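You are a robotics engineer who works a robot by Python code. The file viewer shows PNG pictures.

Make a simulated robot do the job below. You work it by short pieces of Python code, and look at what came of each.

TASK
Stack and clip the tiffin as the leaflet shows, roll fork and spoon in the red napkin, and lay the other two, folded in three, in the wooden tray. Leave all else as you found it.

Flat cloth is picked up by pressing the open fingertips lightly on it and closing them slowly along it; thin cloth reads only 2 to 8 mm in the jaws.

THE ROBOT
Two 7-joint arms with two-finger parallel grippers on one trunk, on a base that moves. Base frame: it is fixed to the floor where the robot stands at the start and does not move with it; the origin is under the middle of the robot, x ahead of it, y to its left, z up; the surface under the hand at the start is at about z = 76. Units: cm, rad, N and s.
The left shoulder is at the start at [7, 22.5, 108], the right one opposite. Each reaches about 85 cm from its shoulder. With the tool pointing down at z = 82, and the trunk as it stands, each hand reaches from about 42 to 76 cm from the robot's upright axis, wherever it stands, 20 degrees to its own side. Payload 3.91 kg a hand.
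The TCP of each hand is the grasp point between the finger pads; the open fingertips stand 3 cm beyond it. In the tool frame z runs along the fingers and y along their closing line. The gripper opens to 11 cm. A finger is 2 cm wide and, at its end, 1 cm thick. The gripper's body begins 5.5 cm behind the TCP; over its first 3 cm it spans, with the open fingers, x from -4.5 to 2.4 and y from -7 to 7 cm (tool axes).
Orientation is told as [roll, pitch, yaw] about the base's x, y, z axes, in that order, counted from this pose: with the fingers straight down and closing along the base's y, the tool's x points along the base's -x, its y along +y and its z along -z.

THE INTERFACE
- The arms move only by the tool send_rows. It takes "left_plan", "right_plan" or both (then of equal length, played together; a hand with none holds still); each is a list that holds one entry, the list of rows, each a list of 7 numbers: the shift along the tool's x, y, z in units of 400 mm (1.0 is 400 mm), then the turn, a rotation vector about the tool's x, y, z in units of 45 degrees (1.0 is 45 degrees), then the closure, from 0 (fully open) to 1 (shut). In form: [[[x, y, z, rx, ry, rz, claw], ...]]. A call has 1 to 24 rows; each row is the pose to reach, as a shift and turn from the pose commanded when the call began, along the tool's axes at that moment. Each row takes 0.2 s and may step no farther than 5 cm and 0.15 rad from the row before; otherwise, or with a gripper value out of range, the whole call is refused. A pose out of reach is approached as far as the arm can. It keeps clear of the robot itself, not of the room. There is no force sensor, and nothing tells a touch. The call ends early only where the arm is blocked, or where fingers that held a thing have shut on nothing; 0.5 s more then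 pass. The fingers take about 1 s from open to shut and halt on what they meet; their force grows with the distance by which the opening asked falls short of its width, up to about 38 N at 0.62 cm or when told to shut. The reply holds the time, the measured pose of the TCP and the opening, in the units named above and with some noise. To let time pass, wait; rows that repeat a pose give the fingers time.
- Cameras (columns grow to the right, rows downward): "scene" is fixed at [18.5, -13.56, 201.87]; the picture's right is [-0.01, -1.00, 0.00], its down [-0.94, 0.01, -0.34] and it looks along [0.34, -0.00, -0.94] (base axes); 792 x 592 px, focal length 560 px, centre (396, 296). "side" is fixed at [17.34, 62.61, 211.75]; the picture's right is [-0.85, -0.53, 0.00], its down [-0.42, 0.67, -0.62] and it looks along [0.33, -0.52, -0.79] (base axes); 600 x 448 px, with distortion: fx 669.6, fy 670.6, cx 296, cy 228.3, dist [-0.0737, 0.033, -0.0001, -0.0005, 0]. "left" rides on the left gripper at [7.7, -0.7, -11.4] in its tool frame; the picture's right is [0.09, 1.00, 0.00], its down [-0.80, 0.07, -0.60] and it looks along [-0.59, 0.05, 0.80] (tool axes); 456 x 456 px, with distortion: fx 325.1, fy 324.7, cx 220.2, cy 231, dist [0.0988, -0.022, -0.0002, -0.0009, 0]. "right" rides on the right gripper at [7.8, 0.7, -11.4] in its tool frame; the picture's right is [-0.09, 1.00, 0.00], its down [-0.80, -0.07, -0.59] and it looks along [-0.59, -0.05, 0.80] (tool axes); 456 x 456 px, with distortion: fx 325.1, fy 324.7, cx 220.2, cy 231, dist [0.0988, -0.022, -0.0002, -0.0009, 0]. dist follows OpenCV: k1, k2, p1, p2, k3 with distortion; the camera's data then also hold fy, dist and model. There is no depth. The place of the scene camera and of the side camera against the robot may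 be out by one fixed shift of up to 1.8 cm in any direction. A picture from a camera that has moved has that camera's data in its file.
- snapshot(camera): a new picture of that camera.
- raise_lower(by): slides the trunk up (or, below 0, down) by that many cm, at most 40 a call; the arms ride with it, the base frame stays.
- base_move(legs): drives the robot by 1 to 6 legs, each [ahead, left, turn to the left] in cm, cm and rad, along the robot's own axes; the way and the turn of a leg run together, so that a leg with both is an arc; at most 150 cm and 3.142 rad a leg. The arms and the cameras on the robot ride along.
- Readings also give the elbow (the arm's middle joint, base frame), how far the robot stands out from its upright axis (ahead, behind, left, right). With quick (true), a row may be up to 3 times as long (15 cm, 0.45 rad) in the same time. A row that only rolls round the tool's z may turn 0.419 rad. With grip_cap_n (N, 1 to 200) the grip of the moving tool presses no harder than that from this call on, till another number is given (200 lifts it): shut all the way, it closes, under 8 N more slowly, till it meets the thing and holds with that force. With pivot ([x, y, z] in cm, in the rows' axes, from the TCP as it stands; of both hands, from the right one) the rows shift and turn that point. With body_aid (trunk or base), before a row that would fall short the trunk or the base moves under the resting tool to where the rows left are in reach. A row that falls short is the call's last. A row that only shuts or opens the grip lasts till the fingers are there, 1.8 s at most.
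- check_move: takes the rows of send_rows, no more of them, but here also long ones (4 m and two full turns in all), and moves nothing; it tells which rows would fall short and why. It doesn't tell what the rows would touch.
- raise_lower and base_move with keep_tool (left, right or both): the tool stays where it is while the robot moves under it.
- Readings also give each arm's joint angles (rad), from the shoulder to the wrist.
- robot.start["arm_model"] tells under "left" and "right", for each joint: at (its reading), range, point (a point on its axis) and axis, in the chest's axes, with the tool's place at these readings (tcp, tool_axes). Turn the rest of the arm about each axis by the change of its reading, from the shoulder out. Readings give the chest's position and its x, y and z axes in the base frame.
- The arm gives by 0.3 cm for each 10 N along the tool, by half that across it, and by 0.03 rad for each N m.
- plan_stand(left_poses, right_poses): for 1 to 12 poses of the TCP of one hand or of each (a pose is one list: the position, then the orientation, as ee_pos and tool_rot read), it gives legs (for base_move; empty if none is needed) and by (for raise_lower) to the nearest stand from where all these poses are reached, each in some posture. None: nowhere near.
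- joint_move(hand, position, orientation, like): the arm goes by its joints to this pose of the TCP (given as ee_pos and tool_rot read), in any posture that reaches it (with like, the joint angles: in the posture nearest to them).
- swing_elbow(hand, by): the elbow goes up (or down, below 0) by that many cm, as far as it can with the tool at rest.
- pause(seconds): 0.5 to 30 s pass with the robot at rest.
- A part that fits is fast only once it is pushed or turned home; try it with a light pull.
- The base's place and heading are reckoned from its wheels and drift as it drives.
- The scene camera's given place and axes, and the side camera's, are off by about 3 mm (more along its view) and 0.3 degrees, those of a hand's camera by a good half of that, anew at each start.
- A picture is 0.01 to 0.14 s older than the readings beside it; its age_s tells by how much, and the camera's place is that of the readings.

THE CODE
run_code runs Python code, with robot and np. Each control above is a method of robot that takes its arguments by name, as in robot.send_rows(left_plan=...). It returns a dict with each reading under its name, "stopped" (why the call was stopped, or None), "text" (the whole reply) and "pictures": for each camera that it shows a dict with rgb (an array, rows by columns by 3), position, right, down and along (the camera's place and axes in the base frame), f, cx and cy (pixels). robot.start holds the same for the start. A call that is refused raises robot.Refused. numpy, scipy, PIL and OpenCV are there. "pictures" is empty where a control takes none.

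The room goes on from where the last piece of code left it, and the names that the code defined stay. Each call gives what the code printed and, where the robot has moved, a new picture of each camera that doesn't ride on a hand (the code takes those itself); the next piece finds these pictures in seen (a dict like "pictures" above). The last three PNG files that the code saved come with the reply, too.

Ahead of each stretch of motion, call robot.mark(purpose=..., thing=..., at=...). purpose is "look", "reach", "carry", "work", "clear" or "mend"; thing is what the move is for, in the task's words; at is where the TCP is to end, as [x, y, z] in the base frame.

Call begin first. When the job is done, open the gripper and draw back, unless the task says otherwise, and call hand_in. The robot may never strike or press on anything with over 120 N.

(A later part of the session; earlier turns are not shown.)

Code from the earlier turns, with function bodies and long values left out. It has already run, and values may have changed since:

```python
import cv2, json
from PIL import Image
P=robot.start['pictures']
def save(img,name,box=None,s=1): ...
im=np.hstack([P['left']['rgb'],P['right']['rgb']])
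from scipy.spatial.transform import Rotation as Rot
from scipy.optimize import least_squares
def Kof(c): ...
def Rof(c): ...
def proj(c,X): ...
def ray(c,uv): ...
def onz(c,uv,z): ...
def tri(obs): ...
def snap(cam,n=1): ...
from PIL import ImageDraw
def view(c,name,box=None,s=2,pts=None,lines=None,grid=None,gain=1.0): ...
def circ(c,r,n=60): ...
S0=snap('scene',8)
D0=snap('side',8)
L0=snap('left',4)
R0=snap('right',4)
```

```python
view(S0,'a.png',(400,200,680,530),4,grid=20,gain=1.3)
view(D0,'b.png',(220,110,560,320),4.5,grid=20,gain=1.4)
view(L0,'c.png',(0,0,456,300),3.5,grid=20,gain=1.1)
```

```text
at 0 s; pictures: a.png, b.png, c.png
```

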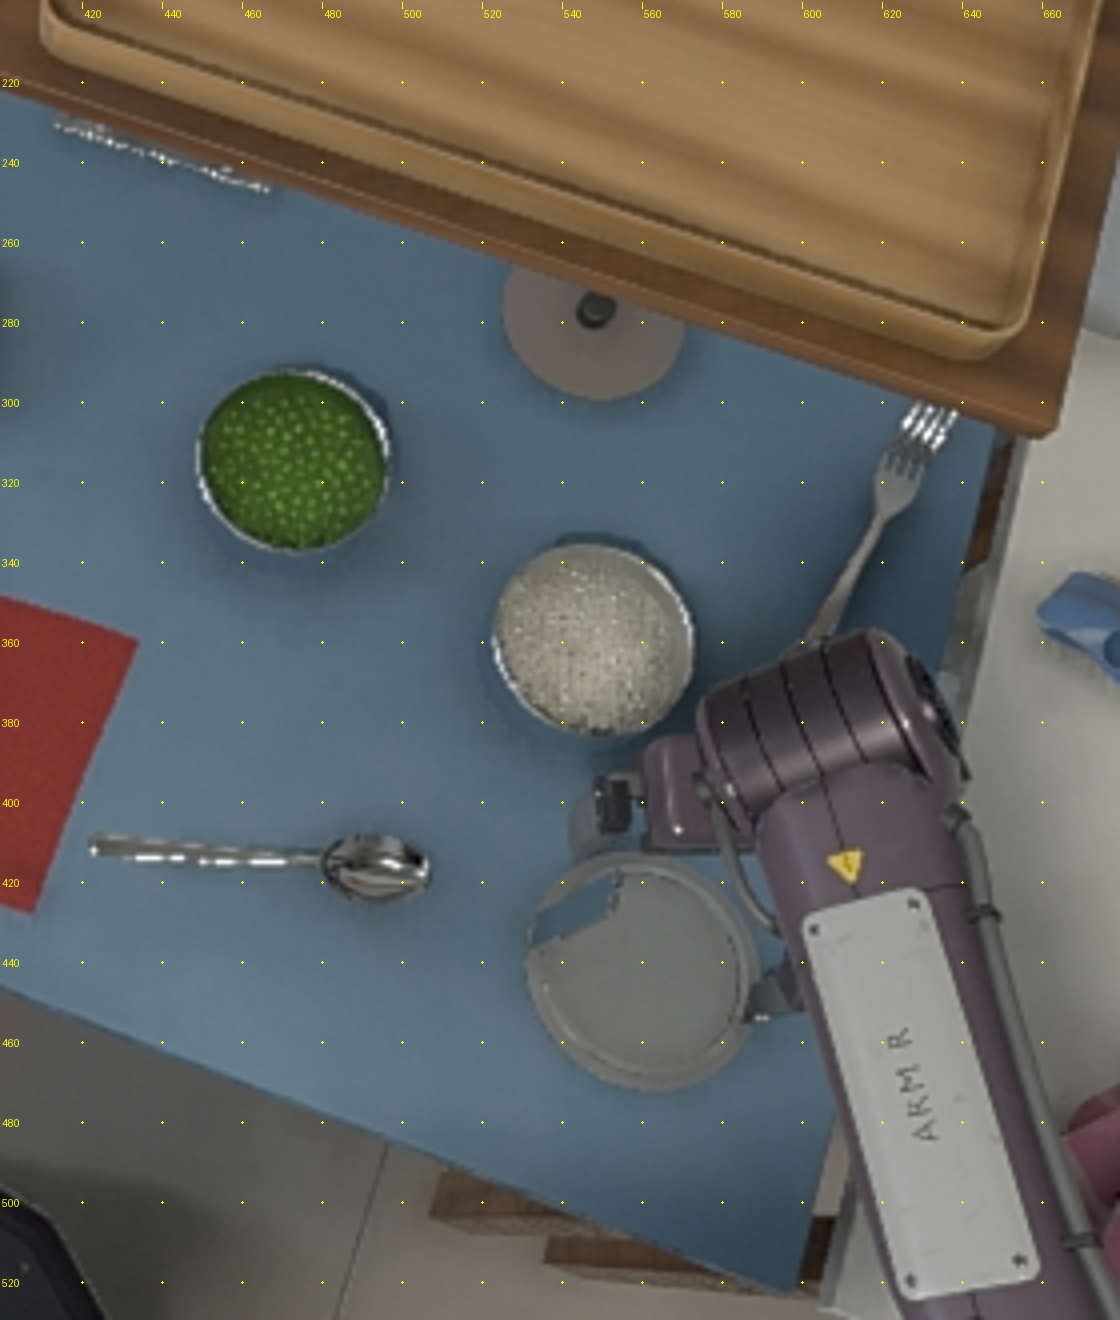

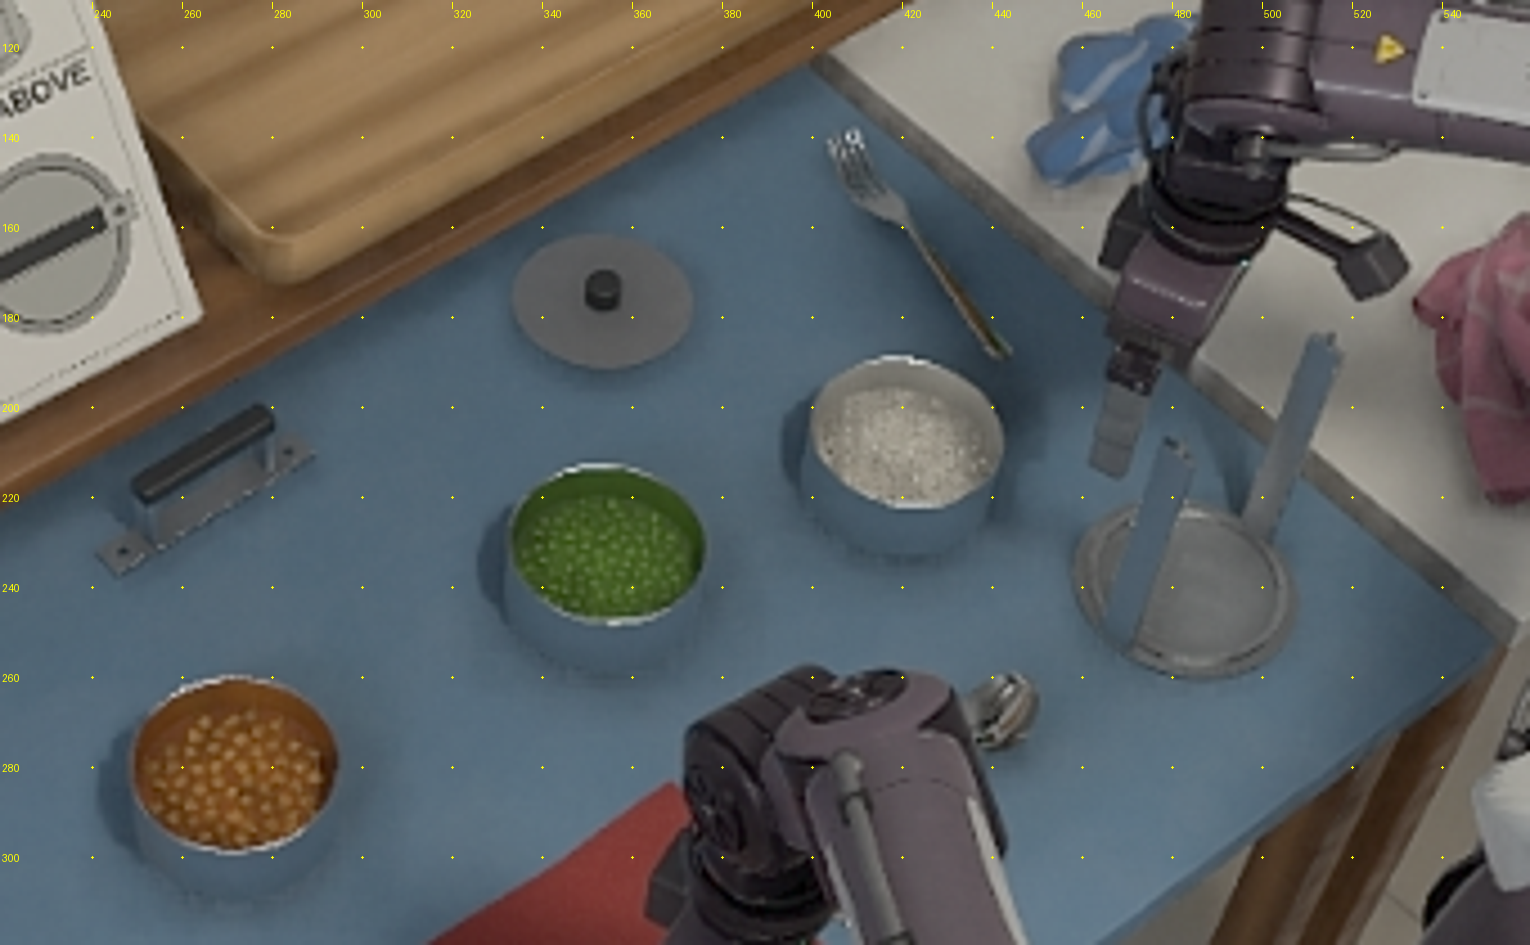

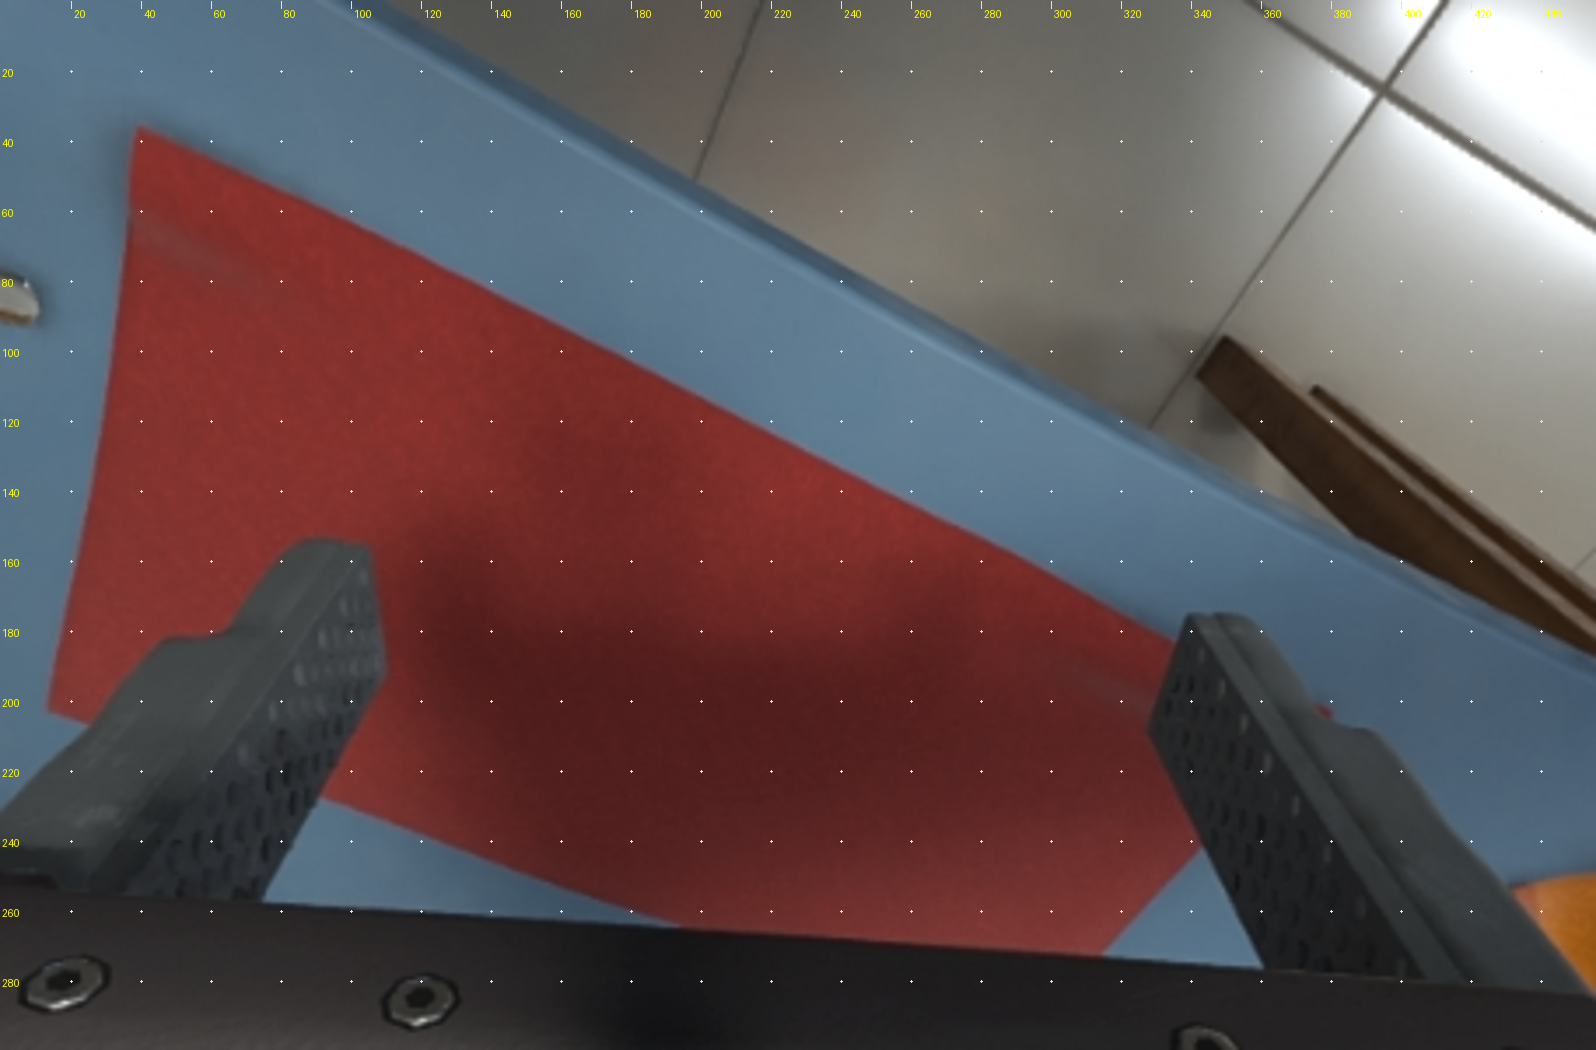

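```python
pts={
'redNR':[(S0,(407.7,427.5)),(L0,(38.7,35.3))],
'redFR':[(S0,(433.9,359.7)),(L0,(13.1,202.5)),(D0,(368.3,283))],
'redNL':[(S0,(267.7,374.3)),(L0,(380.5,202.5)),(D0,(297.5,417.5))],
'redFL':[(S0,(299.5,310)),(D0,(253.3,359.5))],
'spoonend':[(S0,(421.5,411)),(L0,(10.5,87))],
'forkend':[(D0,(443,188)),(R0,(122.5,217))],
'knob':[(S0,(548.7,276.3)),(D0,(353.6,172.3))],
'tableNR':[(S0,(598,522.5)),(D0,(553,253))],
'creamc':[(S0,(230.3,242.7)),(D0,(139.5,383.3))],
'shelfNL':[(S0,(179,143)),(D0,(73.5,303))],
'leafNR':[(S0,(392.3,201.7)),(D0,(264.5,179.5))],
'leafNL':[(S0,(198,133.5)),(D0,(78.5,278))],
'peg1':[(S0,(553.5,423.5)),(D0,(480.5,208)),(R0,(360,133))],
}
for k,o in pts.items():
    X,e=tri(o); print(k,X,e,' onz76:',[onz(c,uv,76)[0][:2] for c,uv in o])
```

```text
redNR [ 34.07 -16.2   76.43] [array([-0.2, -2. ]), array([-1.8, -6.9])]  onz76: [array([ 33.69, -16.25]), array([ 34.56, -16.39])]
redFR [ 49.45 -22.28  76.56] [array([-0.8, -2.8]), array([-0. , -2.6]), array([1.8, 0.3])]  onz76: [array([ 48.92, -22.49]), array([ 50.15, -22.74]), array([ 49.99, -22.47])]
redNL [46.23 15.46 76.22] [array([-0.2, -2.1]), array([ 1.2, -2.5]), array([1.1, 0.1])]  onz76: [array([45.8 , 15.45]), array([46.67, 15.6 ]), array([46.49, 15.49])]
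redFL [61.79  9.1  75.56] [array([ 0. , -1.7]), array([1.5, 1.1])]  onz76: [array([61.2 ,  9.01]), array([62.08,  9.22])]
spoonend [ 37.7  -19.17  77.01] [array([-0.8, -2.6]), array([-4. , -8.3])]  onz76: [array([ 37.27, -19.37]), array([ 38.58, -19.62])]
forkend [ 47.46 -60.8   75.54] [array([-0. , -0.2]), array([ 0.2, -0.4])]  onz76: [array([ 47.32, -60.33]), array([ 47.21, -60.65])]
knob [ 69.17 -50.38  78.18] [array([ 0.1, -2.6]), array([1.8, 1.5])]  onz76: [array([ 69.38, -50.94]), array([ 70.69, -52.44])]
tableNR [ 14.21 -55.86  75.27] [array([-0.2, -1.3]), array([0.9, 0.4])]  onz76: [array([ 13.99, -55.63]), array([ 14.47, -55.21])]
creamc [79.68 27.29 75.49] [array([-0. , -1.8]), array([1.6, 1.4])]  onz76: [array([78.93, 27.08]), array([79.95, 27.36])]
shelfNL [ 86.48  29.59 106.67] [array([-0. , -0.3]), array([0.2, 0.2])]  onz76: [array([108.3 ,  43.47]), array([106.74,  19.94])]
leafNR [ 72.27 -13.26 108.29] [array([ 0.1, -2.2]), array([1.4, 1.4])]  onz76: [array([ 90.18, -13.14]), array([ 90.02, -37.16])]
leafNL [ 88.21  25.55 107.99] [array([-0.1, -2.2]), array([1.6, 1.6])]  onz76: [array([111.27,  38.77]), array([110.71,  13.98])]
peg1 [ 33.09 -43.91  93.01] [array([ 0.3, -4.8]), array([2. , 0.9]), array([  5.4, -12.5])]  onz76: [array([ 34.33, -48.46]), array([ 35.91, -59.18]), array([ 40.35, -37.26])]
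at 0 s; pictures: none, as the robot has not moved
```

```python
def zp(box,s,pl): return [(box[0]+x/s-.5,box[1]+y/s-.5) for x,y in pl]
def adj(c,dp,dr):
    c2=dict(c); c2['position']=np.array(c['position'])+dp
    R=Rof(c)@Rot.from_rotvec(dr).as_matrix().T
    c2['right'],c2['down'],c2['along']=R; return c2
names=['redNR','redFR','redNL','redFL','forkend','knob','tableNR','creamc','leafNR','leafNL','peg1']
X0=np.array([tri(pts[n])[0] for n in names])
cams=[S0,D0,L0,R0]
def res(p):
    sh=p[0:3]
    cs=[adj(S0,sh+p[3:6],p[6:9]),adj(D0,sh+p[9:12],p[12:15]),adj(L0,p[15:18],p[18:21]),adj(R0,p[21:24],p[24:27])]
    X=p[27:].reshape(-1,3); r=[]
    for n,x in zip(names,X):
        for c,uv in pts[n]:
            i=[id(k) for k in cams].index(id(c)); r+=list((proj(cs[i],x)[0]-uv)/(0.6 if i<2 else 1.5))
    r+=list(sh/1.0)+list(p[3:6]/.3)+list(p[6:9]/.004)+list(p[9:12]/.3)+list(p[12:15]/.004)+list(p[15:18]/.15)+list(p[18:21]/.003)+list(p[21:24]/.15)+list(p[24:27]/.003)
    r+=list((X[:4,2]-X[:4,2].mean())/.1)
    return np.array(r)
o=least_squares(res,np.r_[np.zeros(27),X0.ravel()]); p=o.x
print(p[:27].reshape(-1,3)*np.array([1,1,100,1,100,1,100,1,100])[:,None], o.cost)
for n,x in zip(names,p[27:].reshape(-1,3)): print(n,x)
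CAL={'scene':(p[0:3]+p[3:6],p[6:9]),'side':(p[0:3]+p[9:12],p[12:15])}
S=adj(S0,*CAL['scene']); D=adj(D0,*CAL['side'])
def fitcirc(obs,x0):
    def r(q):
        return np.concatenate([np.linalg.norm(onz(c,uv,q[2])[:,:2]-q[:2],axis=1)-q[3] for c,uv in obs])
    o=least_squares(r,x0); return o.x,np.abs(o.fun).max()
bS=(400,200);bD=(220,110)
print('peas',fitcirc([(S,zp(bS,4,[(196,460),(391,460),(294,369),(297,551),(226,393),(364,397),(226,526),(364,523)])),(D,zp(bD,4.5,[(510,543),(707,545),(602,464),(612,625)]))],[55,-33,81,5]))
print('rice',fitcirc([(S,zp(bS,4,[(492,638),(695,642),(592,542),(597,737)])),(D,zp(bD,4.5,[(811,428),(1004,440),(898,355),(915,508)]))],[45,-48,81,5]))
print('chick',fitcirc([(S,zp((130,150),4,[(879,512),(1066,508),(975,423),(970,599)])),(D,zp(bD,4.5,[(131,765),(339,762),(234,675),(236,853)]))],[65,-8,81,5]))
print('lid',fitcirc([(S,zp(bS,4,[(503,312),(684,325),(598,400),(530,372),(660,375)])),(D,zp(bD,4.5,[(512,298),(694,303),(600,233),(606,368)]))],[69,-50,77,5]))
print('base',fitcirc([(S,zp(bS,4,[(526,960),(635,852),(648,1090),(560,1045),(730,1055)])),(D,zp(bD,4.5,[(1072,575),(1297,597),(1195,678)])),(R0,zp((0,0),3.5,[(730,415),(1031,20),(410,95),(500,300),(940,320)]))],[30,-50,77,6]))
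```

```text
[[ 0.51 -0.07  0.66]
 [ 0.18  0.05  0.21]
 [-0.06 -0.14  0.18]
 [-0.14 -0.06 -0.15]
 [ 0.18  0.13 -0.18]
 [ 0.05  0.   -0.01]
 [ 0.03 -0.05 -0.01]
 [-0.06  0.   -0.01]
 [-0.02  0.01  0.02]] 8.778914823862873
redNR [ 34.62 -16.32  76.16]
redFR [ 50.04 -22.57  76.17]
redNL [46.69 15.51 76.18]
redFL [62.27  9.14 76.16]
forkend [ 47.42 -60.83  75.61]
knob [ 69.75 -50.51  78.49]
tableNR [ 14.69 -56.44  74.76]
creamc [80.12 27.32 76.22]
leafNR [ 72.71 -13.23 108.97]
leafNL [ 88.53  25.55 108.85]
peg1 [ 33.4  -44.05  93.11]
peas (array([ 59.31, -31.44,  81.11,   5.53]), np.float64(0.2277865014377971))
rice (array([ 48.72, -47.55,  81.13,   5.58]), np.float64(0.17051029331139755))
chick (array([68.68, -8.45, 81.12,  5.5 ]), np.float64(0.08143317597993871))
lid (array([ 69.84, -50.66,  76.9 ,   5.48]), np.float64(0.13033375610229037))
base (array([ 31.46, -49.92,  75.88,   6.42]), np.float64(0.16819780288771735))
at 0 s; pictures: none, as the robot has not moved
```

```python
print('table NL',onz(S,(146.5,346.5),76),'NR',onz(S,(598,522.5),76),onz(D,(553,253),76),'FL',onz(D,(57.5,308.5),76),'FR',onz(D,(400,124),76))
print('near edge',onz(S,[(257,391.5),(400,446),(500,485.5)],76))
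a=onz(S,(146.5,346.5),76)[0]; b=onz(S,(598,522.5),76)[0]
TH=-np.arctan2(a[0]-b[0],a[1]-b[1]); print(np.degrees(TH))
U=np.array([np.cos(TH),np.sin(TH),0]); V=np.array([-np.sin(TH),np.cos(TH),0]); Z=np.array([0,0,1.])
TM=np.array([U,V,Z])
def uv_(X): return np.array(X)@TM.T
def xy_(Q): return np.array(Q,float)@TM
for n,X in [('NL',a),('NR',b),('FL',onz(D,(57.5,308.5),76)[0]),('FR',onz(D,(400,124),76)[0])]: print(n,uv_(X))
for n,x in zip(names,p[27:].reshape(-1,3)): print(n,uv_(x))
print('holes',uv_(onz(D,zp(bD,4.5,[(124,552),(291,452)]),76.4)))
print('handle edge scene',uv_(onz(S,zp(bS,4,[(55,124),(270,190)]),76.4)))
view(S,'a.png',(380,80,720,330),4,grid=20,gain=1.2)
view(D,'b.png',(220,10,500,200),5,grid=20,gain=1.3)
view(D,'c.png',(230,185,305,245),14,grid=10,gain=1.6)
```

```text
table NL [[53.53 44.35 76.  ]] NR [[ 14.9  -56.04  76.  ]] [[ 14.45 -55.37  76.  ]] FL [[109.27  22.98  76.  ]] FR [[ 68.52 -76.84  76.  ]]
near edge [[ 42.87  17.73  76.  ]
 [ 30.7  -14.6   76.  ]
 [ 22.37 -35.98  76.  ]]
-21.046788637474
NL [34.04 60.61 76.  ]
NR [ 34.04 -46.95  76.  ]
FL [93.73 60.69 76.  ]
FR [ 91.54 -47.11  76.  ]
redNR [38.18 -2.8  76.16]
redFR [54.81 -3.1  76.17]
redNL [38.01 31.25 76.18]
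redFL [54.83 30.9  76.16]
forkend [ 66.11 -39.74  75.61]
knob [ 83.24 -22.09  78.49]
tableNR [ 33.98 -47.4   74.76]
creamc [64.96 54.27 76.22]
leafNR [ 72.61  13.77 108.97]
leafNL [ 73.45  55.64 108.85]
peg1 [ 46.99 -29.12  93.11]
holes [[85.18 11.75 76.4 ]
 [85.39 -0.2  76.4 ]]
handle edge scene [[84.17 12.74 76.4 ]
 [84.62 -1.31 76.4 ]]
at 0 s; pictures: a.png, b.png, c.png
```

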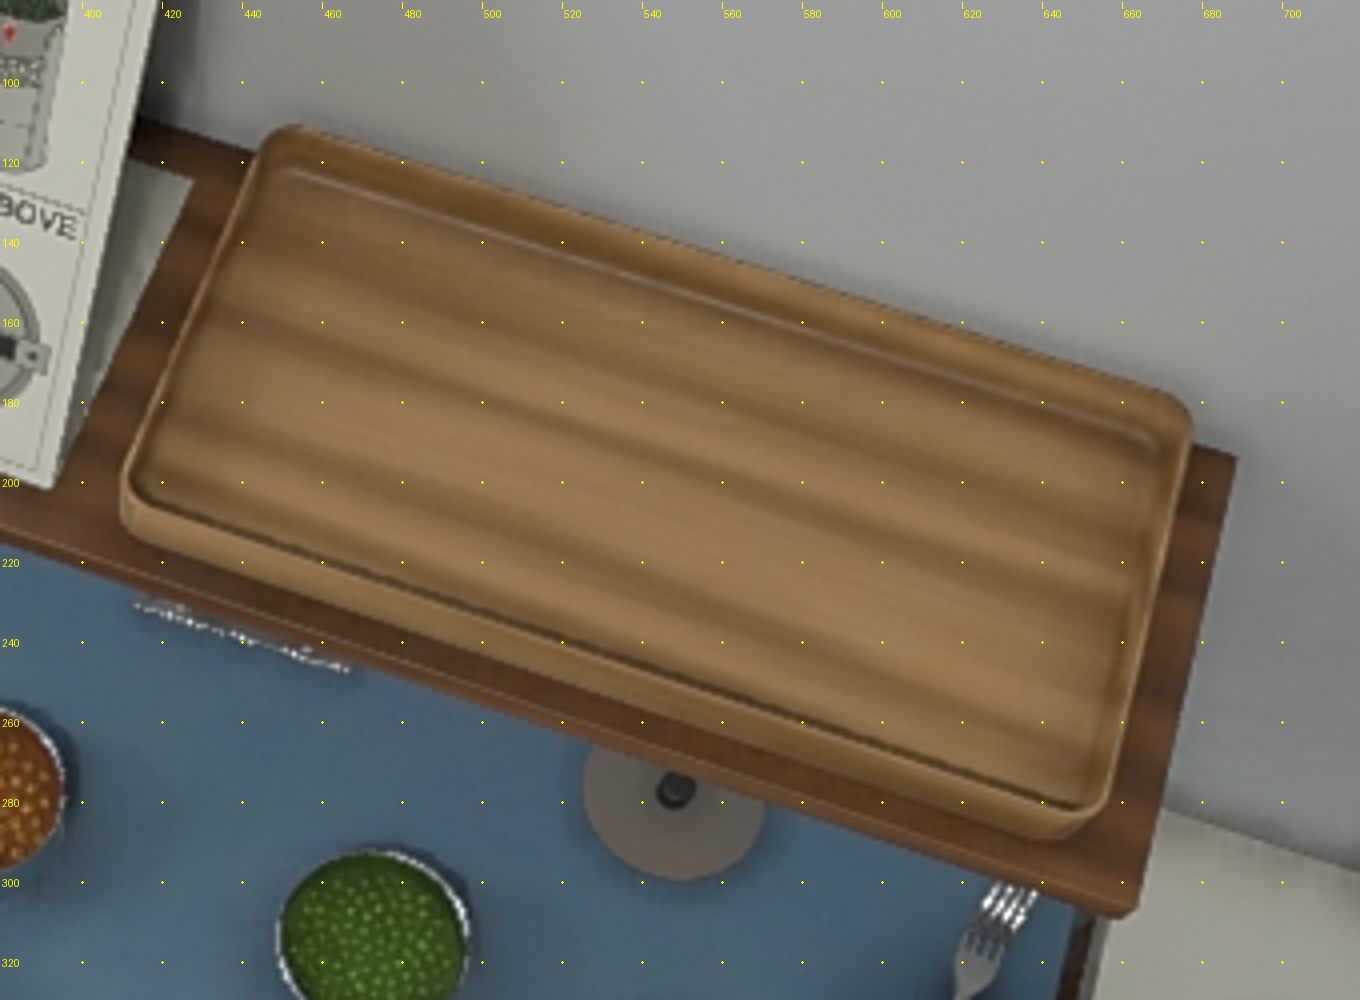

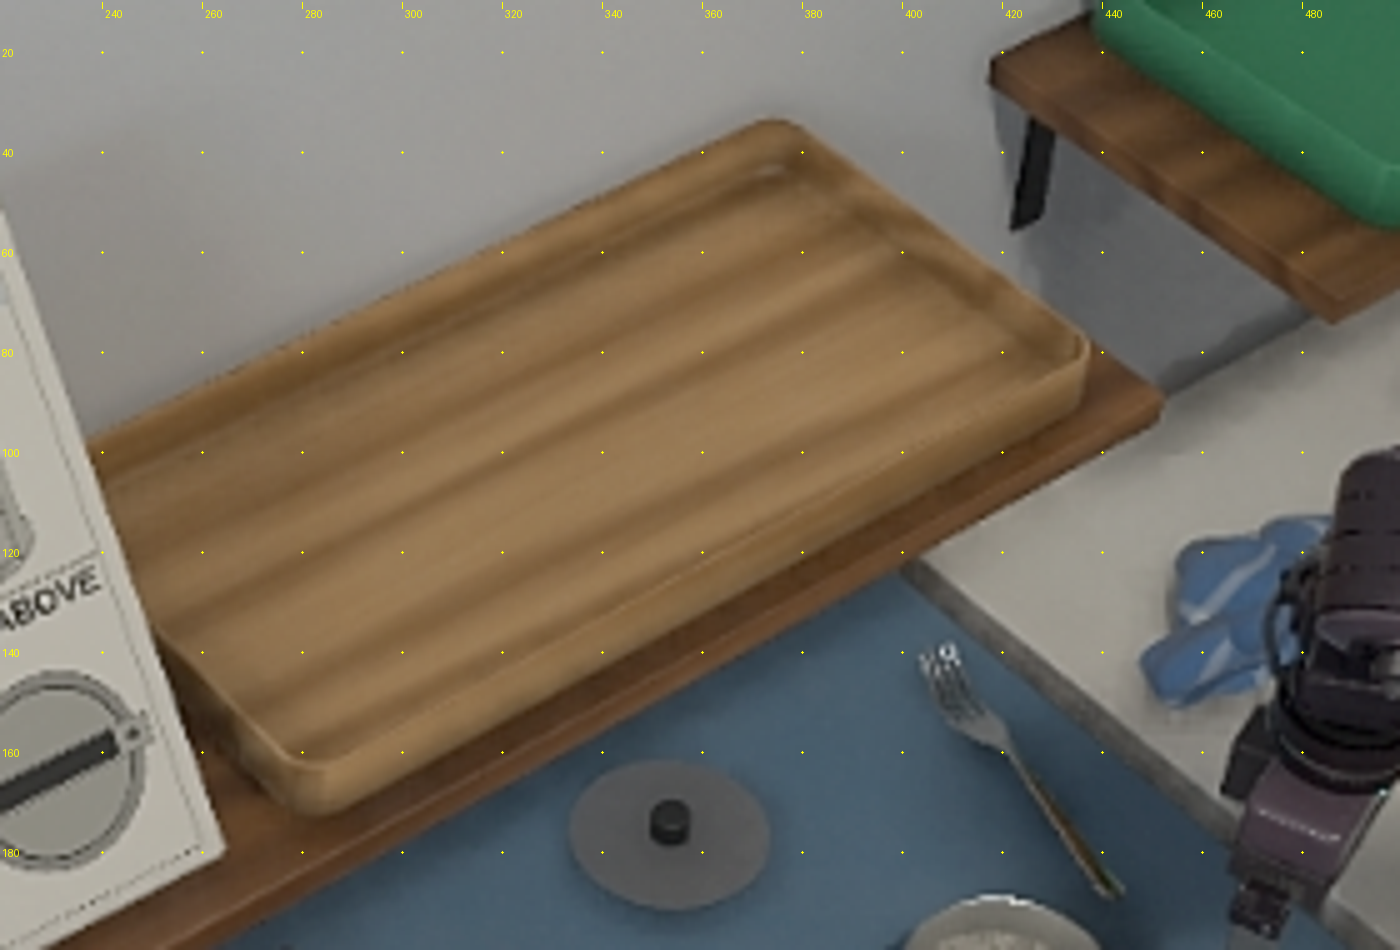

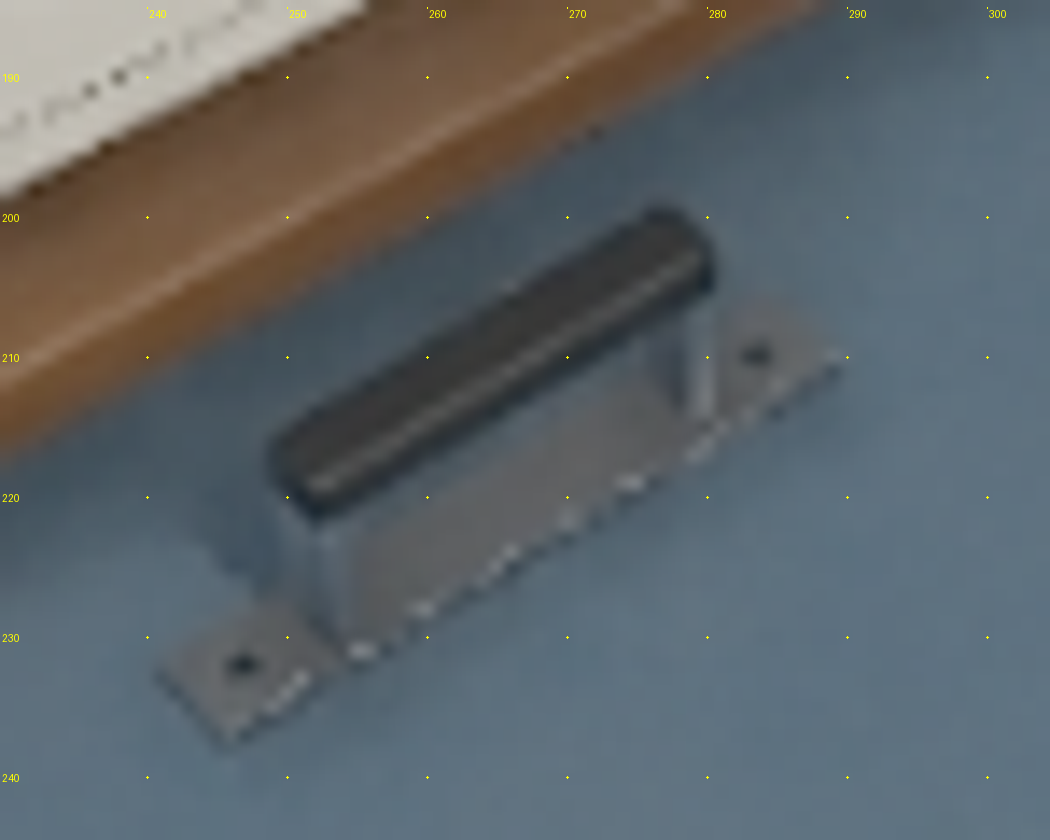

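```python
b1=(380,80);b2=(220,10)
def T2(ps,pd):
    X,e=tri([(S,zp(b1,4,[ps])[0]),(D,zp(b2,5,[pd])[0])]); return uv_(X),e
print('shelf NR top',T2((1139,905),(1166,402)))
print('shelf NR bot',T2((1125,919),(1159,422)))
print('tray NR rim',T2((1100,808),(1087,352)))
print('tray NL rim',T2((128,497),(318,768)))
print('tray FR rim',T2((1184,403),(775,119)))
print('tray FR floor',T2((1155,443),(772,170)))
print('shelf FR',uv_(onz(S,zp(b1,4,[(1238,457)]),108.6)))
print('tray rim',uv_(onz(S,zp(b1,4,[(280,130),(190,320),(600,205),(600,655),(1150,610)]),112.5)))
for z in (79.5,80,80.5,81): print(z,uv_(onz(D,zp((230,185),14,[(275,440),(318,487),(665,205),(708,255)]),z)))
for n,X in dict(peas=[59.31,-31.44,81],rice=[48.72,-47.55,81],chick=[68.68,-8.45,81],lid=[69.84,-50.66,77],frame=[31.46,-49.92,76]).items(): print(n,uv_(X))
print('spoon',uv_(onz(S,[(421.5,411),(480,414),(507,417)],76.5)))
print('fork',uv_(onz(D,[(443,188),(420,157),(407,139)],76.5)))
print('orange',uv_(onz(S,[(153.5,339.5),(261,320),(235,348),(200,294),(186,356)],76.5)))
print('cream',uv_(onz(D,[(139.5,383),(142,358),(197,337),(172,307),(143,292),(121,315)],76.5)))
view(S,'a.png',(140,280,280,370),10,gain=1.2)
view(S,'b.png',(215,170,325,275),10,gain=1.2)
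view(D,'c.png',(105,280,215,395),10,gain=1.2)
```

```text
shelf NR top (array([ 70.48, -39.29, 107.63]), [array([-0.1,  1.9]), array([-1.1, -0.9])])
shelf NR bot (array([ 70.42, -39.26, 106.32]), [array([-0.,  1.]), array([-0.6, -0.5])])
tray NR rim (array([ 72.77, -35.61, 110.9 ]), [array([-0.1,  1.6]), array([-0.9, -0.8])])
tray NL rim (array([ 71.71,   9.64, 112.1 ]), [array([-0. ,  0.7]), array([-0.4, -0.4])])
tray FR rim (array([ 93.88, -34.73, 111.97]), [array([-0.1,  0.9]), array([-0.4, -0.5])])
tray FR floor (array([ 93.73, -34.84, 108.86]), [array([-0.1,  0.4]), array([-0.2, -0.2])])
shelf FR [[ 94.66 -38.79 108.6 ]]
tray rim [[ 93.32   9.69 112.5 ]
 [ 81.54  10.15 112.5 ]
 [ 94.64  -6.13 112.5 ]
 [ 71.59 -12.75 112.5 ]
 [ 82.46 -35.18 112.5 ]]
79.5 [[87.1   9.58 79.5 ]
 [85.72  9.58 79.5 ]
 [87.36  0.61 79.5 ]
 [85.9   0.69 79.5 ]]
80 [[86.74  9.79 80.  ]
 [85.38  9.79 80.  ]
 [87.01  0.85 80.  ]
 [85.55  0.93 80.  ]]
80.5 [[86.39 10.   80.5 ]
 [85.03 10.   80.5 ]
 [86.66  1.09 80.5 ]
 [85.21  1.17 80.5 ]]
81 [[86.04 10.21 81.  ]
 [84.69 10.2  81.  ]
 [86.31  1.33 81.  ]
 [84.86  1.41 81.  ]]
peas [66.64 -8.04 81.  ]
rice [ 62.55 -26.88  81.  ]
chick [67.13 16.78 81.  ]
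lid [ 83.37 -22.2   77.  ]
frame [ 47.29 -35.29  76.  ]
spoon [[ 42.65  -4.44  76.5 ]
 [ 46.64 -16.85  76.5 ]
 [ 48.14 -22.67  76.5 ]]
fork [[ 65.67 -39.08  76.5 ]
 [ 77.88 -42.11  76.5 ]
 [ 85.35 -44.08  76.5 ]]
orange [[36.05 59.66 76.5 ]
 [49.26 38.27 76.5 ]
 [40.95 40.97 76.5 ]
 [50.01 54.81 76.5 ]
 [35.23 50.7  76.5 ]]
cream [[64.92 54.27 76.5 ]
 [69.92 50.84 76.5 ]
 [67.05 38.08 76.5 ]
 [77.4  38.58 76.5 ]
 [85.21 42.05 76.5 ]
 [82.7  49.34 76.5 ]]
at 0 s; pictures: a.png, b.png, c.png
```

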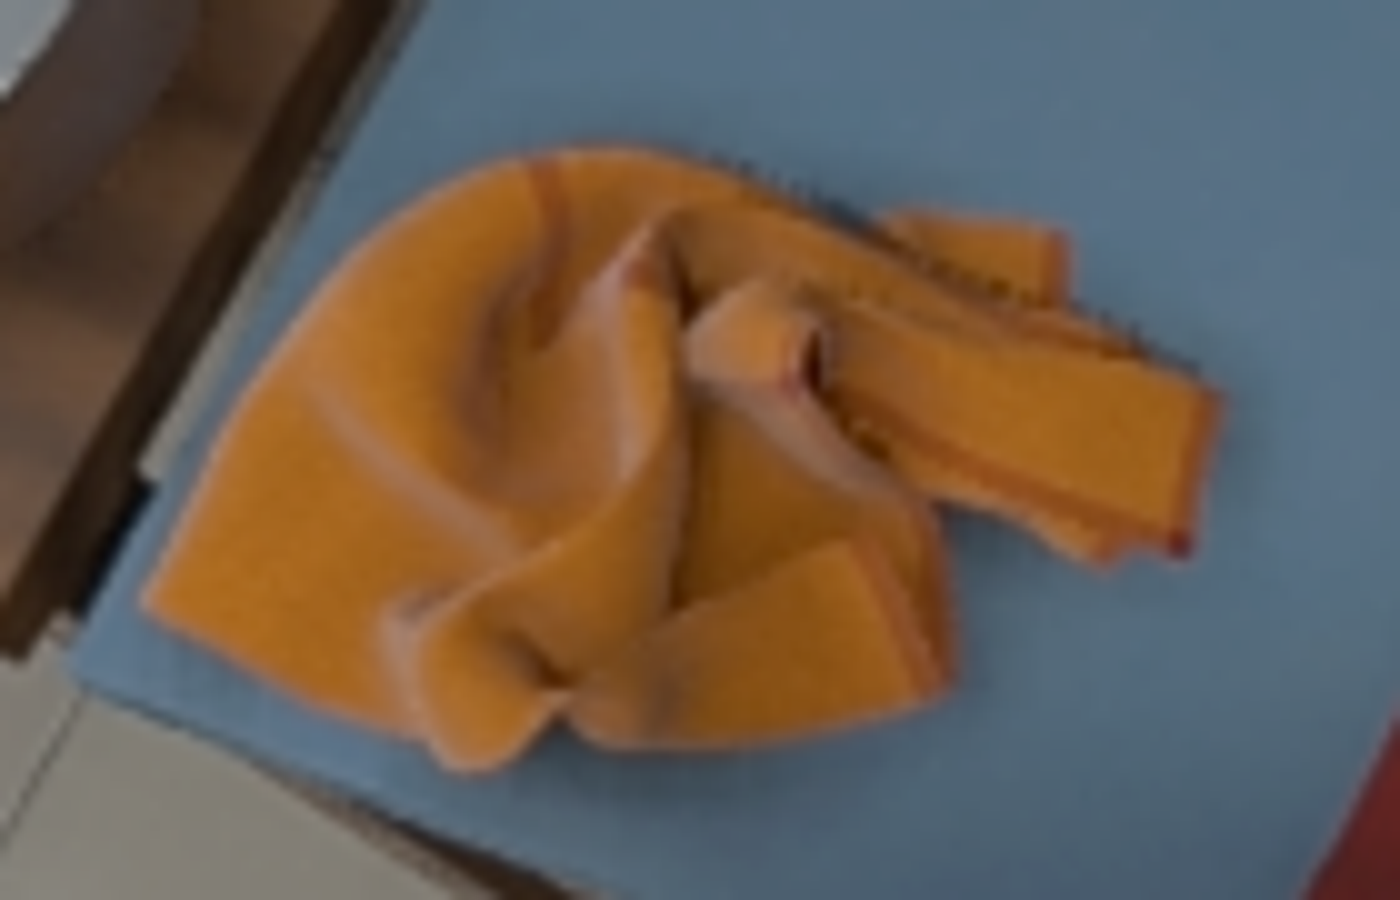

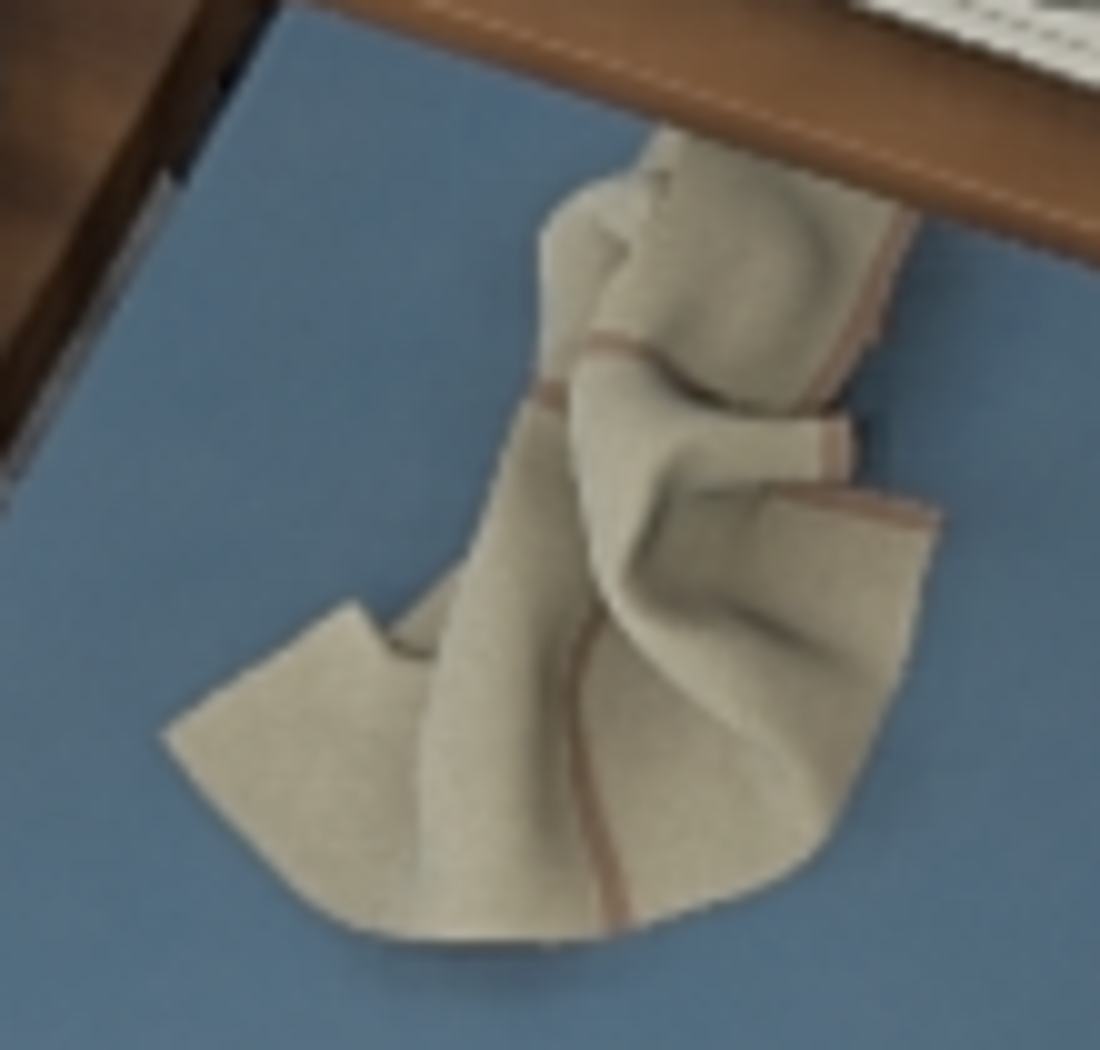

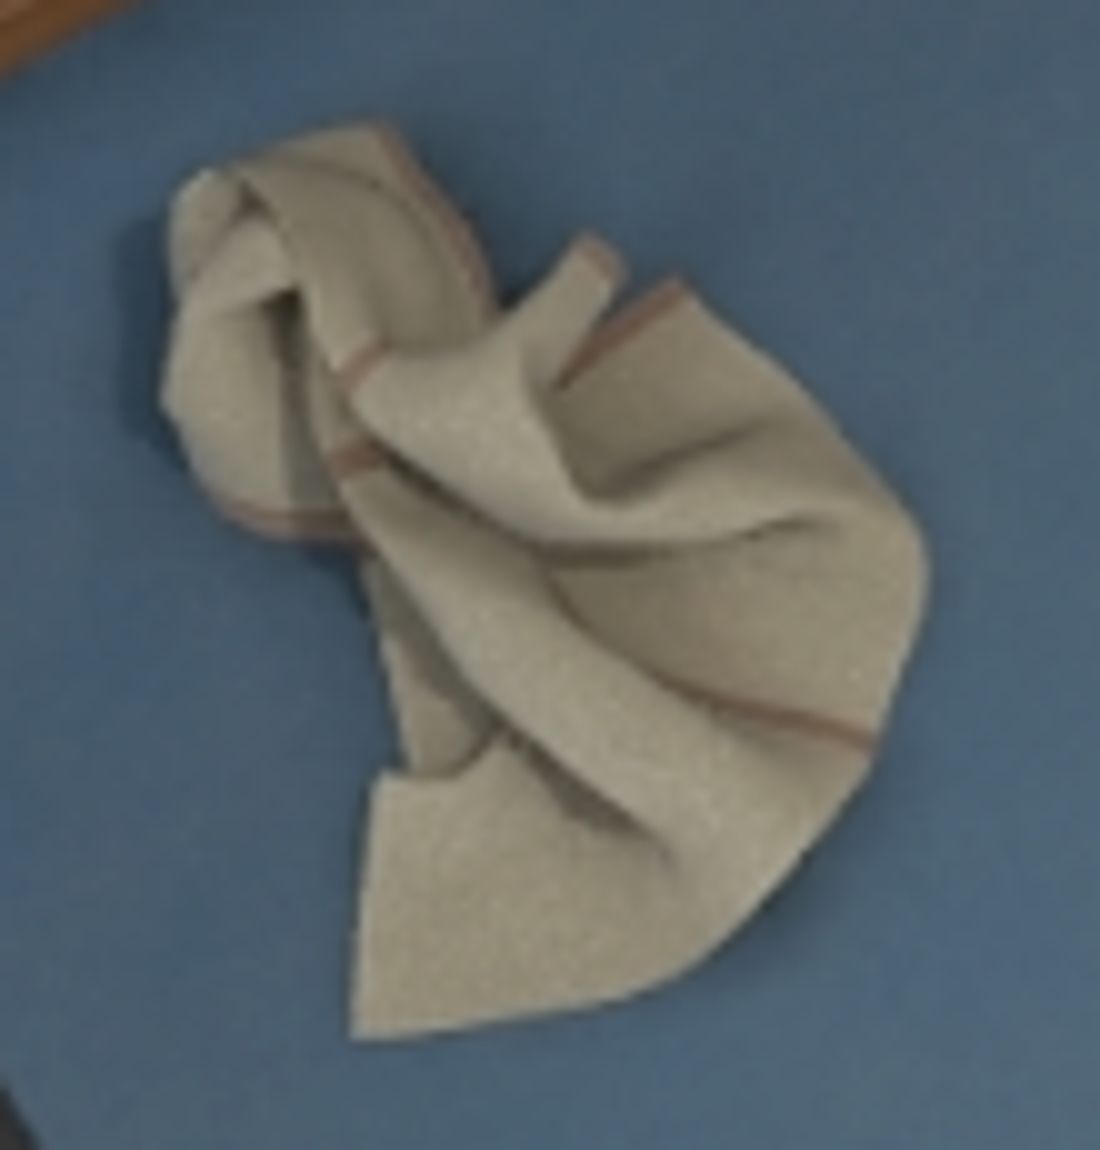

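```python
from scipy.spatial.transform import Slerp
RD=np.diag([-1.,1,-1])
def R_rpy(rpy): return Rot.from_euler('xyz',rpy).as_matrix()@RD
def rpy_R(R): return Rot.from_matrix(R@RD).as_euler('xyz')
def RT(yaw=0,fwd=0,side=0):
    "yaw (deg) from table axes; then lean: fwd = fingers point to +u, side = fingers point to +v"
    R=Rot.from_euler('z',yaw,degrees=True).as_matrix()@RD
    R=Rot.from_euler('x',side,degrees=True).as_matrix()@Rot.from_euler('y',-fwd,degrees=True).as_matrix()@R
    return TM.T@R
AM=robot.start['arm_model']
def fk(h,q,chest):
    m=AM[h]; R=np.eye(3); t=np.zeros(3); P_=[]
    for i in range(7):
        a=np.array(m['axis'][i]); a=a/np.linalg.norm(a); pt=np.array(m['point'][i])
        P_.append(R@pt+t)
        Ri=Rot.from_rotvec(a*(q[i]-m['at'][i])).as_matrix()
        t=R@(pt-Ri@pt)+t; R=R@Ri
    cp,cR=chest
    return cp+cR@(R@np.array(m['tcp'])+t), cR@R@np.array(m['tool_axes']).T, np.array([cp+cR@x for x in P_])
def chest_at(u,v,z=107.9,hd=0):
    return (xy_([u,v,z]),Rot.from_euler('z',TH+np.radians(hd)).as_matrix())
def ik(h,X,R,chest,q0=None,w=0.02):
    m=AM[h]; lo,hi=np.array(m['range']).T
    if q0 is None: q0=np.array(m['at'])
    q0=np.clip(q0,lo+.03,hi-.03)
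    def r(q):
        x,Rr,_=fk(h,q,chest); return np.r_[x-X,20*Rot.from_matrix(Rr@R.T).as_rotvec(),w*(q-q0)]
    o=least_squares(r,q0,bounds=(lo+.02,hi-.02)); return o.x,np.linalg.norm(o.fun[:6])
ST={}
def read(n=1):
    rs=[robot.snapshot(camera='left') for i in range(n)]; r=dict(rs[-1])
    for h in('left','right'):
        r[h+'_ee_pos']=np.mean([x[h+'_ee_pos'] for x in rs],0)
        r[h+'_R']=Rot.from_matrix([R_rpy(x[h+'_tool_rot']) for x in rs]).mean().as_matrix()
    return r
def sync(hs=('left','right')):
    r=read(4)
    for h in hs:
        ST.setdefault(h,{'g':11.0}); ST[h]['p']=r[h+'_ee_pos']; ST[h]['R']=r[h+'_R']
    return r
r=sync(); print(r['text']); print(ST)
def row(h,X,R,g):
    s=ST[h]
    return list(s['R'].T@(X-s['p'])/40)+list(Rot.from_matrix(s['R'].T@R).as_rotvec()/(np.pi/4))+[float(np.clip(1-g/11,0,1))]
def chk(h,poses,show=True):
    rows=[row(h,xy_(q),R,11) for q,R in poses]
    r=robot.check_move(**{h+'_plan':[rows]})
    if show: print(r['text'])
    return r
r=chk('right',[([55,-30,100],RT(21)),([61.6,16.8,92],RT(90)),([61.6,16.8,83],RT(90)),([41.8,-35.3,102],RT(90)),([41.8,-35.3,83],RT(90))])
print(r.keys())
for u in (45,40,35,30,25):
    ps=[list(np.array([u*np.cos(.35),-u*np.sin(.35),79]))+[0,0,0]]
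    print(u,robot.plan_stand(right_poses=ps)['text'])
```

```text
Traceback (most recent call last):
  File "code9", line 42, in <module>
    r=sync(); print(r['text']); print(ST)
  File "code9", line 38, in sync
    r=read(4)
  File "code9", line 34, in read
    r[h+'_ee_pos']=np.mean([x[h+'_ee_pos'] for x in rs],0)
                            ~^^^^^^^^^^^^^
KeyError: 'left_ee_pos'
at 0 s; pictures: none, as the robot has not moved
```

```python
r=robot.snapshot(camera='left'); print(r.keys(), r['text'])
LAST=robot.start
def sync(hs=('left','right'),r=None):
    r=r or LAST
    for h in hs:
        ST.setdefault(h,{'g':11.0}); ST[h]['p']=np.array(r[h+'_ee_pos'],float); ST[h]['R']=R_rpy(r[h+'_tool_rot'])
sync()
for h in ST: ST[h]['R']=RD.copy()
def row(h,X,R,g):
    s=ST[h]
    return [float(x) for x in list(s['R'].T@(X-s['p'])/40)+list(Rot.from_matrix(s['R'].T@R).as_rotvec()/(np.pi/4))+[np.clip(1-g/11,0,1)]]
def chk(h,poses,show=True):
    rows=[row(h,xy_(q),R,11) for q,R in poses]
    r=robot.check_move(**{h+'_plan':[rows]})
    if show: print(r['text'])
    return r
r=chk('right',[([55,-30,100],RT(21)),([61.6,16.8,92],RT(90)),([61.6,16.8,83],RT(90)),([41.8,-35.3,102],RT(90)),([41.8,-35.3,83],RT(90))])
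print(r.keys())
for u in (45,40,35,30,25):
    ps=[[float(x) for x in list(np.array([u*np.cos(.35),-u*np.sin(.35),79]))+[0,0,0]]]
    print(u,robot.plan_stand(right_poses=ps)['text'])
print(L0['position'],R0['position'],robot.snapshot(camera='right')['pictures']['right']['position'])
```

```text
dict_keys(['stopped', 'text', 'taken', 'pictures']) taken
right hand would fall short: row 2, 3, 4 (row 2: joint 2, 5 at its end (1 is at the shoulder); short by 19.3 cm and 0.489 rad; another posture of the arm reaches the last pose; with body_aid the robot looks for a place from which the rows are in reach)
dict_keys(['stopped', 'text', 'right hand would fall short', 'pictures'])
45 legs: []
by: 0.0
40 legs: []
by: 0.0
35 legs: []
by: -10.0
30 legs: []
by: -10.0
25 legs: []
by: 10.0
[ 29.83  -2.81 105.98] [ 28.79 -48.69 104.8 ] [ 28.79 -48.69 104.8 ]
at 0 s; pictures: scene, side
```

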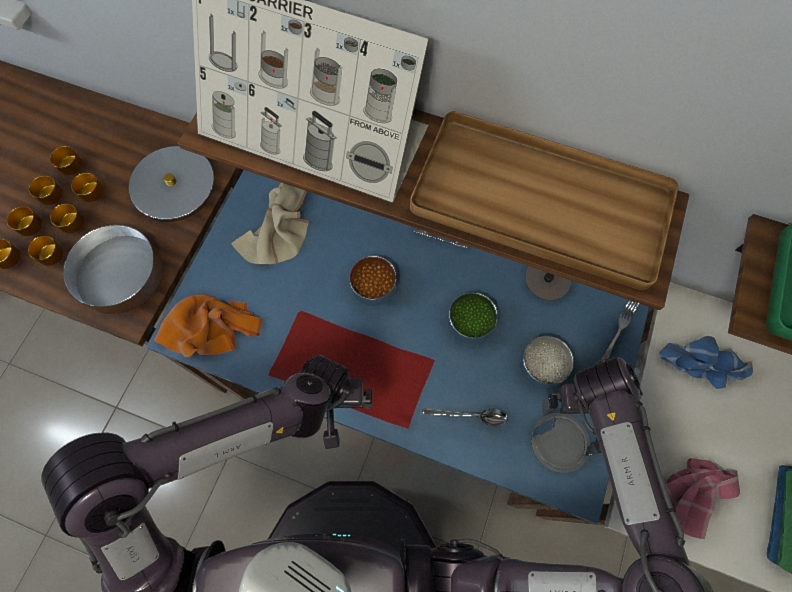

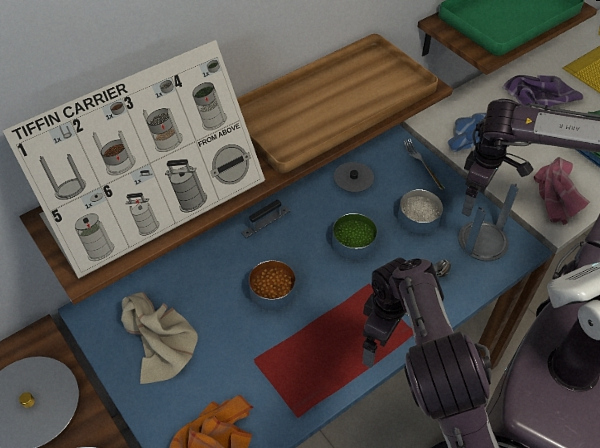

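```python
def rodr(a,t):
    K=np.array([[0,-a[2],a[1]],[a[2],0,-a[0]],[-a[1],a[0],0]]); return np.eye(3)+np.sin(t)*K+(1-np.cos(t))*K@K
MM={h:dict(ax=[np.array(a)/np.linalg.norm(a) for a in AM[h]['axis']],pt=np.array(AM[h]['point']),at=np.array(AM[h]['at']),tcp=np.array(AM[h]['tcp']),ta=np.array(AM[h]['tool_axes']).T,lo=np.array(AM[h]['range'])[:,0],hi=np.array(AM[h]['range'])[:,1]) for h in AM}
def fkj(h,q,chest):
    m=MM[h]; t,R=chest[0].copy(),chest[1]; P_=[];A=[]
    for i in range(7):
        P_.append(R@m['pt'][i]+t); A.append(R@m['ax'][i])
        Ri=rodr(m['ax'][i],q[i]-m['at'][i]); t=R@(m['pt'][i]-Ri@m['pt'][i])+t; R=R@Ri
    x=R@m['tcp']+t; P_=np.array(P_);A=np.array(A)
    J=np.vstack([np.cross(A,x-P_).T,20*A.T])
    return x,R@m['ta'],P_,J
def ik2(h,X,R,chest,q0,it=40,k=0.15):
    m=MM[h]; q=np.array(q0,float)
    for i in range(it):
        x,Rr,P_,J=fkj(h,q,chest)
        e=np.r_[X-x,20*cv2.Rodrigues(R@Rr.T)[0].ravel()]
        Ji=J.T@np.linalg.inv(J@J.T+2*np.eye(6))
        g=np.exp(-(q-m['lo'])/.2)-np.exp(-(m['hi']-q)/.2)
        dq=Ji@e+(k if i<it-6 else 0)*(np.eye(7)-Ji@J)@g
        dq*=min(1,.3/(np.abs(dq).max()+1e-9))
        q=np.clip(q+dq,m['lo']+.01,m['hi']-.01)
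    return q,np.linalg.norm(e),min((q-m['lo']).min(),(m['hi']-q).min()),P_
seeds={'up':np.array([0.09,2.2,-.24,1.88,-1.2,.57,0.6]),'up2':np.array([2.5,0.8,-2.0,1.5,-.4,.6,0]),'down':np.array([0.3,0.3,0,1.3,0,-1.4,0])}
poses={'chick':([61.6,16.8,83],RT(90)),'frameHi':([41.8,-35.3,102],RT(90)),'frameLo':([41.8,-35.3,83],RT(90)),'lid':([81.3,-22.2,80],RT(0,45)),'handle':([84,5.8,82],RT(0,45)),'top':([46,-35.3,102],RT(0,45)),'fork':([70,-40,79],RT(0)),'spoon':([45,-12,79],RT(-70))}
for (u,v,z) in [(10,8,108),(10,8,120),(10,8,130),(6,5,108),(6,5,120)]:
    ch=chest_at(u,v,z); print('stand',u,v,z)
    for sn,sq in seeds.items():
        out=[]
        for n,(X,R) in poses.items():
            q,e,mg,P_=ik2('right',xy_(X),R,ch,sq)
            out.append(f"{n}:{'X' if e>.3 else '%.2f'%mg}")
        print('  ',sn,' '.join(out))
```

```text
stand 10 8 108
   up chick:X frameHi:0.13 frameLo:0.34 lid:X handle:X top:0.12 fork:X spoon:X
   up2 chick:0.17 frameHi:X frameLo:X lid:0.70 handle:0.55 top:0.13 fork:0.21 spoon:0.23
   down chick:X frameHi:X frameLo:X lid:0.46 handle:0.34 top:X fork:0.16 spoon:X
stand 10 8 120
   up chick:X frameHi:0.33 frameLo:0.50 lid:X handle:X top:0.08 fork:X spoon:X
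   up2 chick:0.14 frameHi:X frameLo:0.24 lid:0.70 handle:0.46 top:0.10 fork:0.08 spoon:0.38
   down chick:0.05 frameHi:X frameLo:0.03 lid:0.51 handle:0.31 top:X fork:0.47 spoon:0.16
stand 10 8 130
   up chick:X frameHi:0.36 frameLo:0.39 lid:X handle:X top:0.18 fork:X spoon:X
   up2 chick:X frameHi:X frameLo:0.49 lid:0.65 handle:X top:0.19 fork:X spoon:0.39
   down chick:0.10 frameHi:X frameLo:0.23 lid:0.53 handle:X top:0.04 fork:X spoon:0.45
stand 6 5 108
   up chick:X frameHi:0.15 frameLo:0.40 lid:X handle:X top:0.13 fork:X spoon:X
   up2 chick:X frameHi:X frameLo:X lid:0.76 handle:0.29 top:0.12 fork:X spoon:0.33
   down chick:X frameHi:X frameLo:X lid:0.47 handle:0.23 top:X fork:0.24 spoon:X
stand 6 5 120
   up chick:X frameHi:0.35 frameLo:0.44 lid:X handle:X top:0.09 fork:X spoon:X
   up2 chick:X frameHi:X frameLo:0.26 lid:0.77 handle:X top:0.12 fork:X spoon:0.37
   down chick:X frameHi:X frameLo:0.03 lid:0.50 handle:X top:0.09 fork:0.36 spoon:0.14
at 0 s; pictures: none, as the robot has not moved
```

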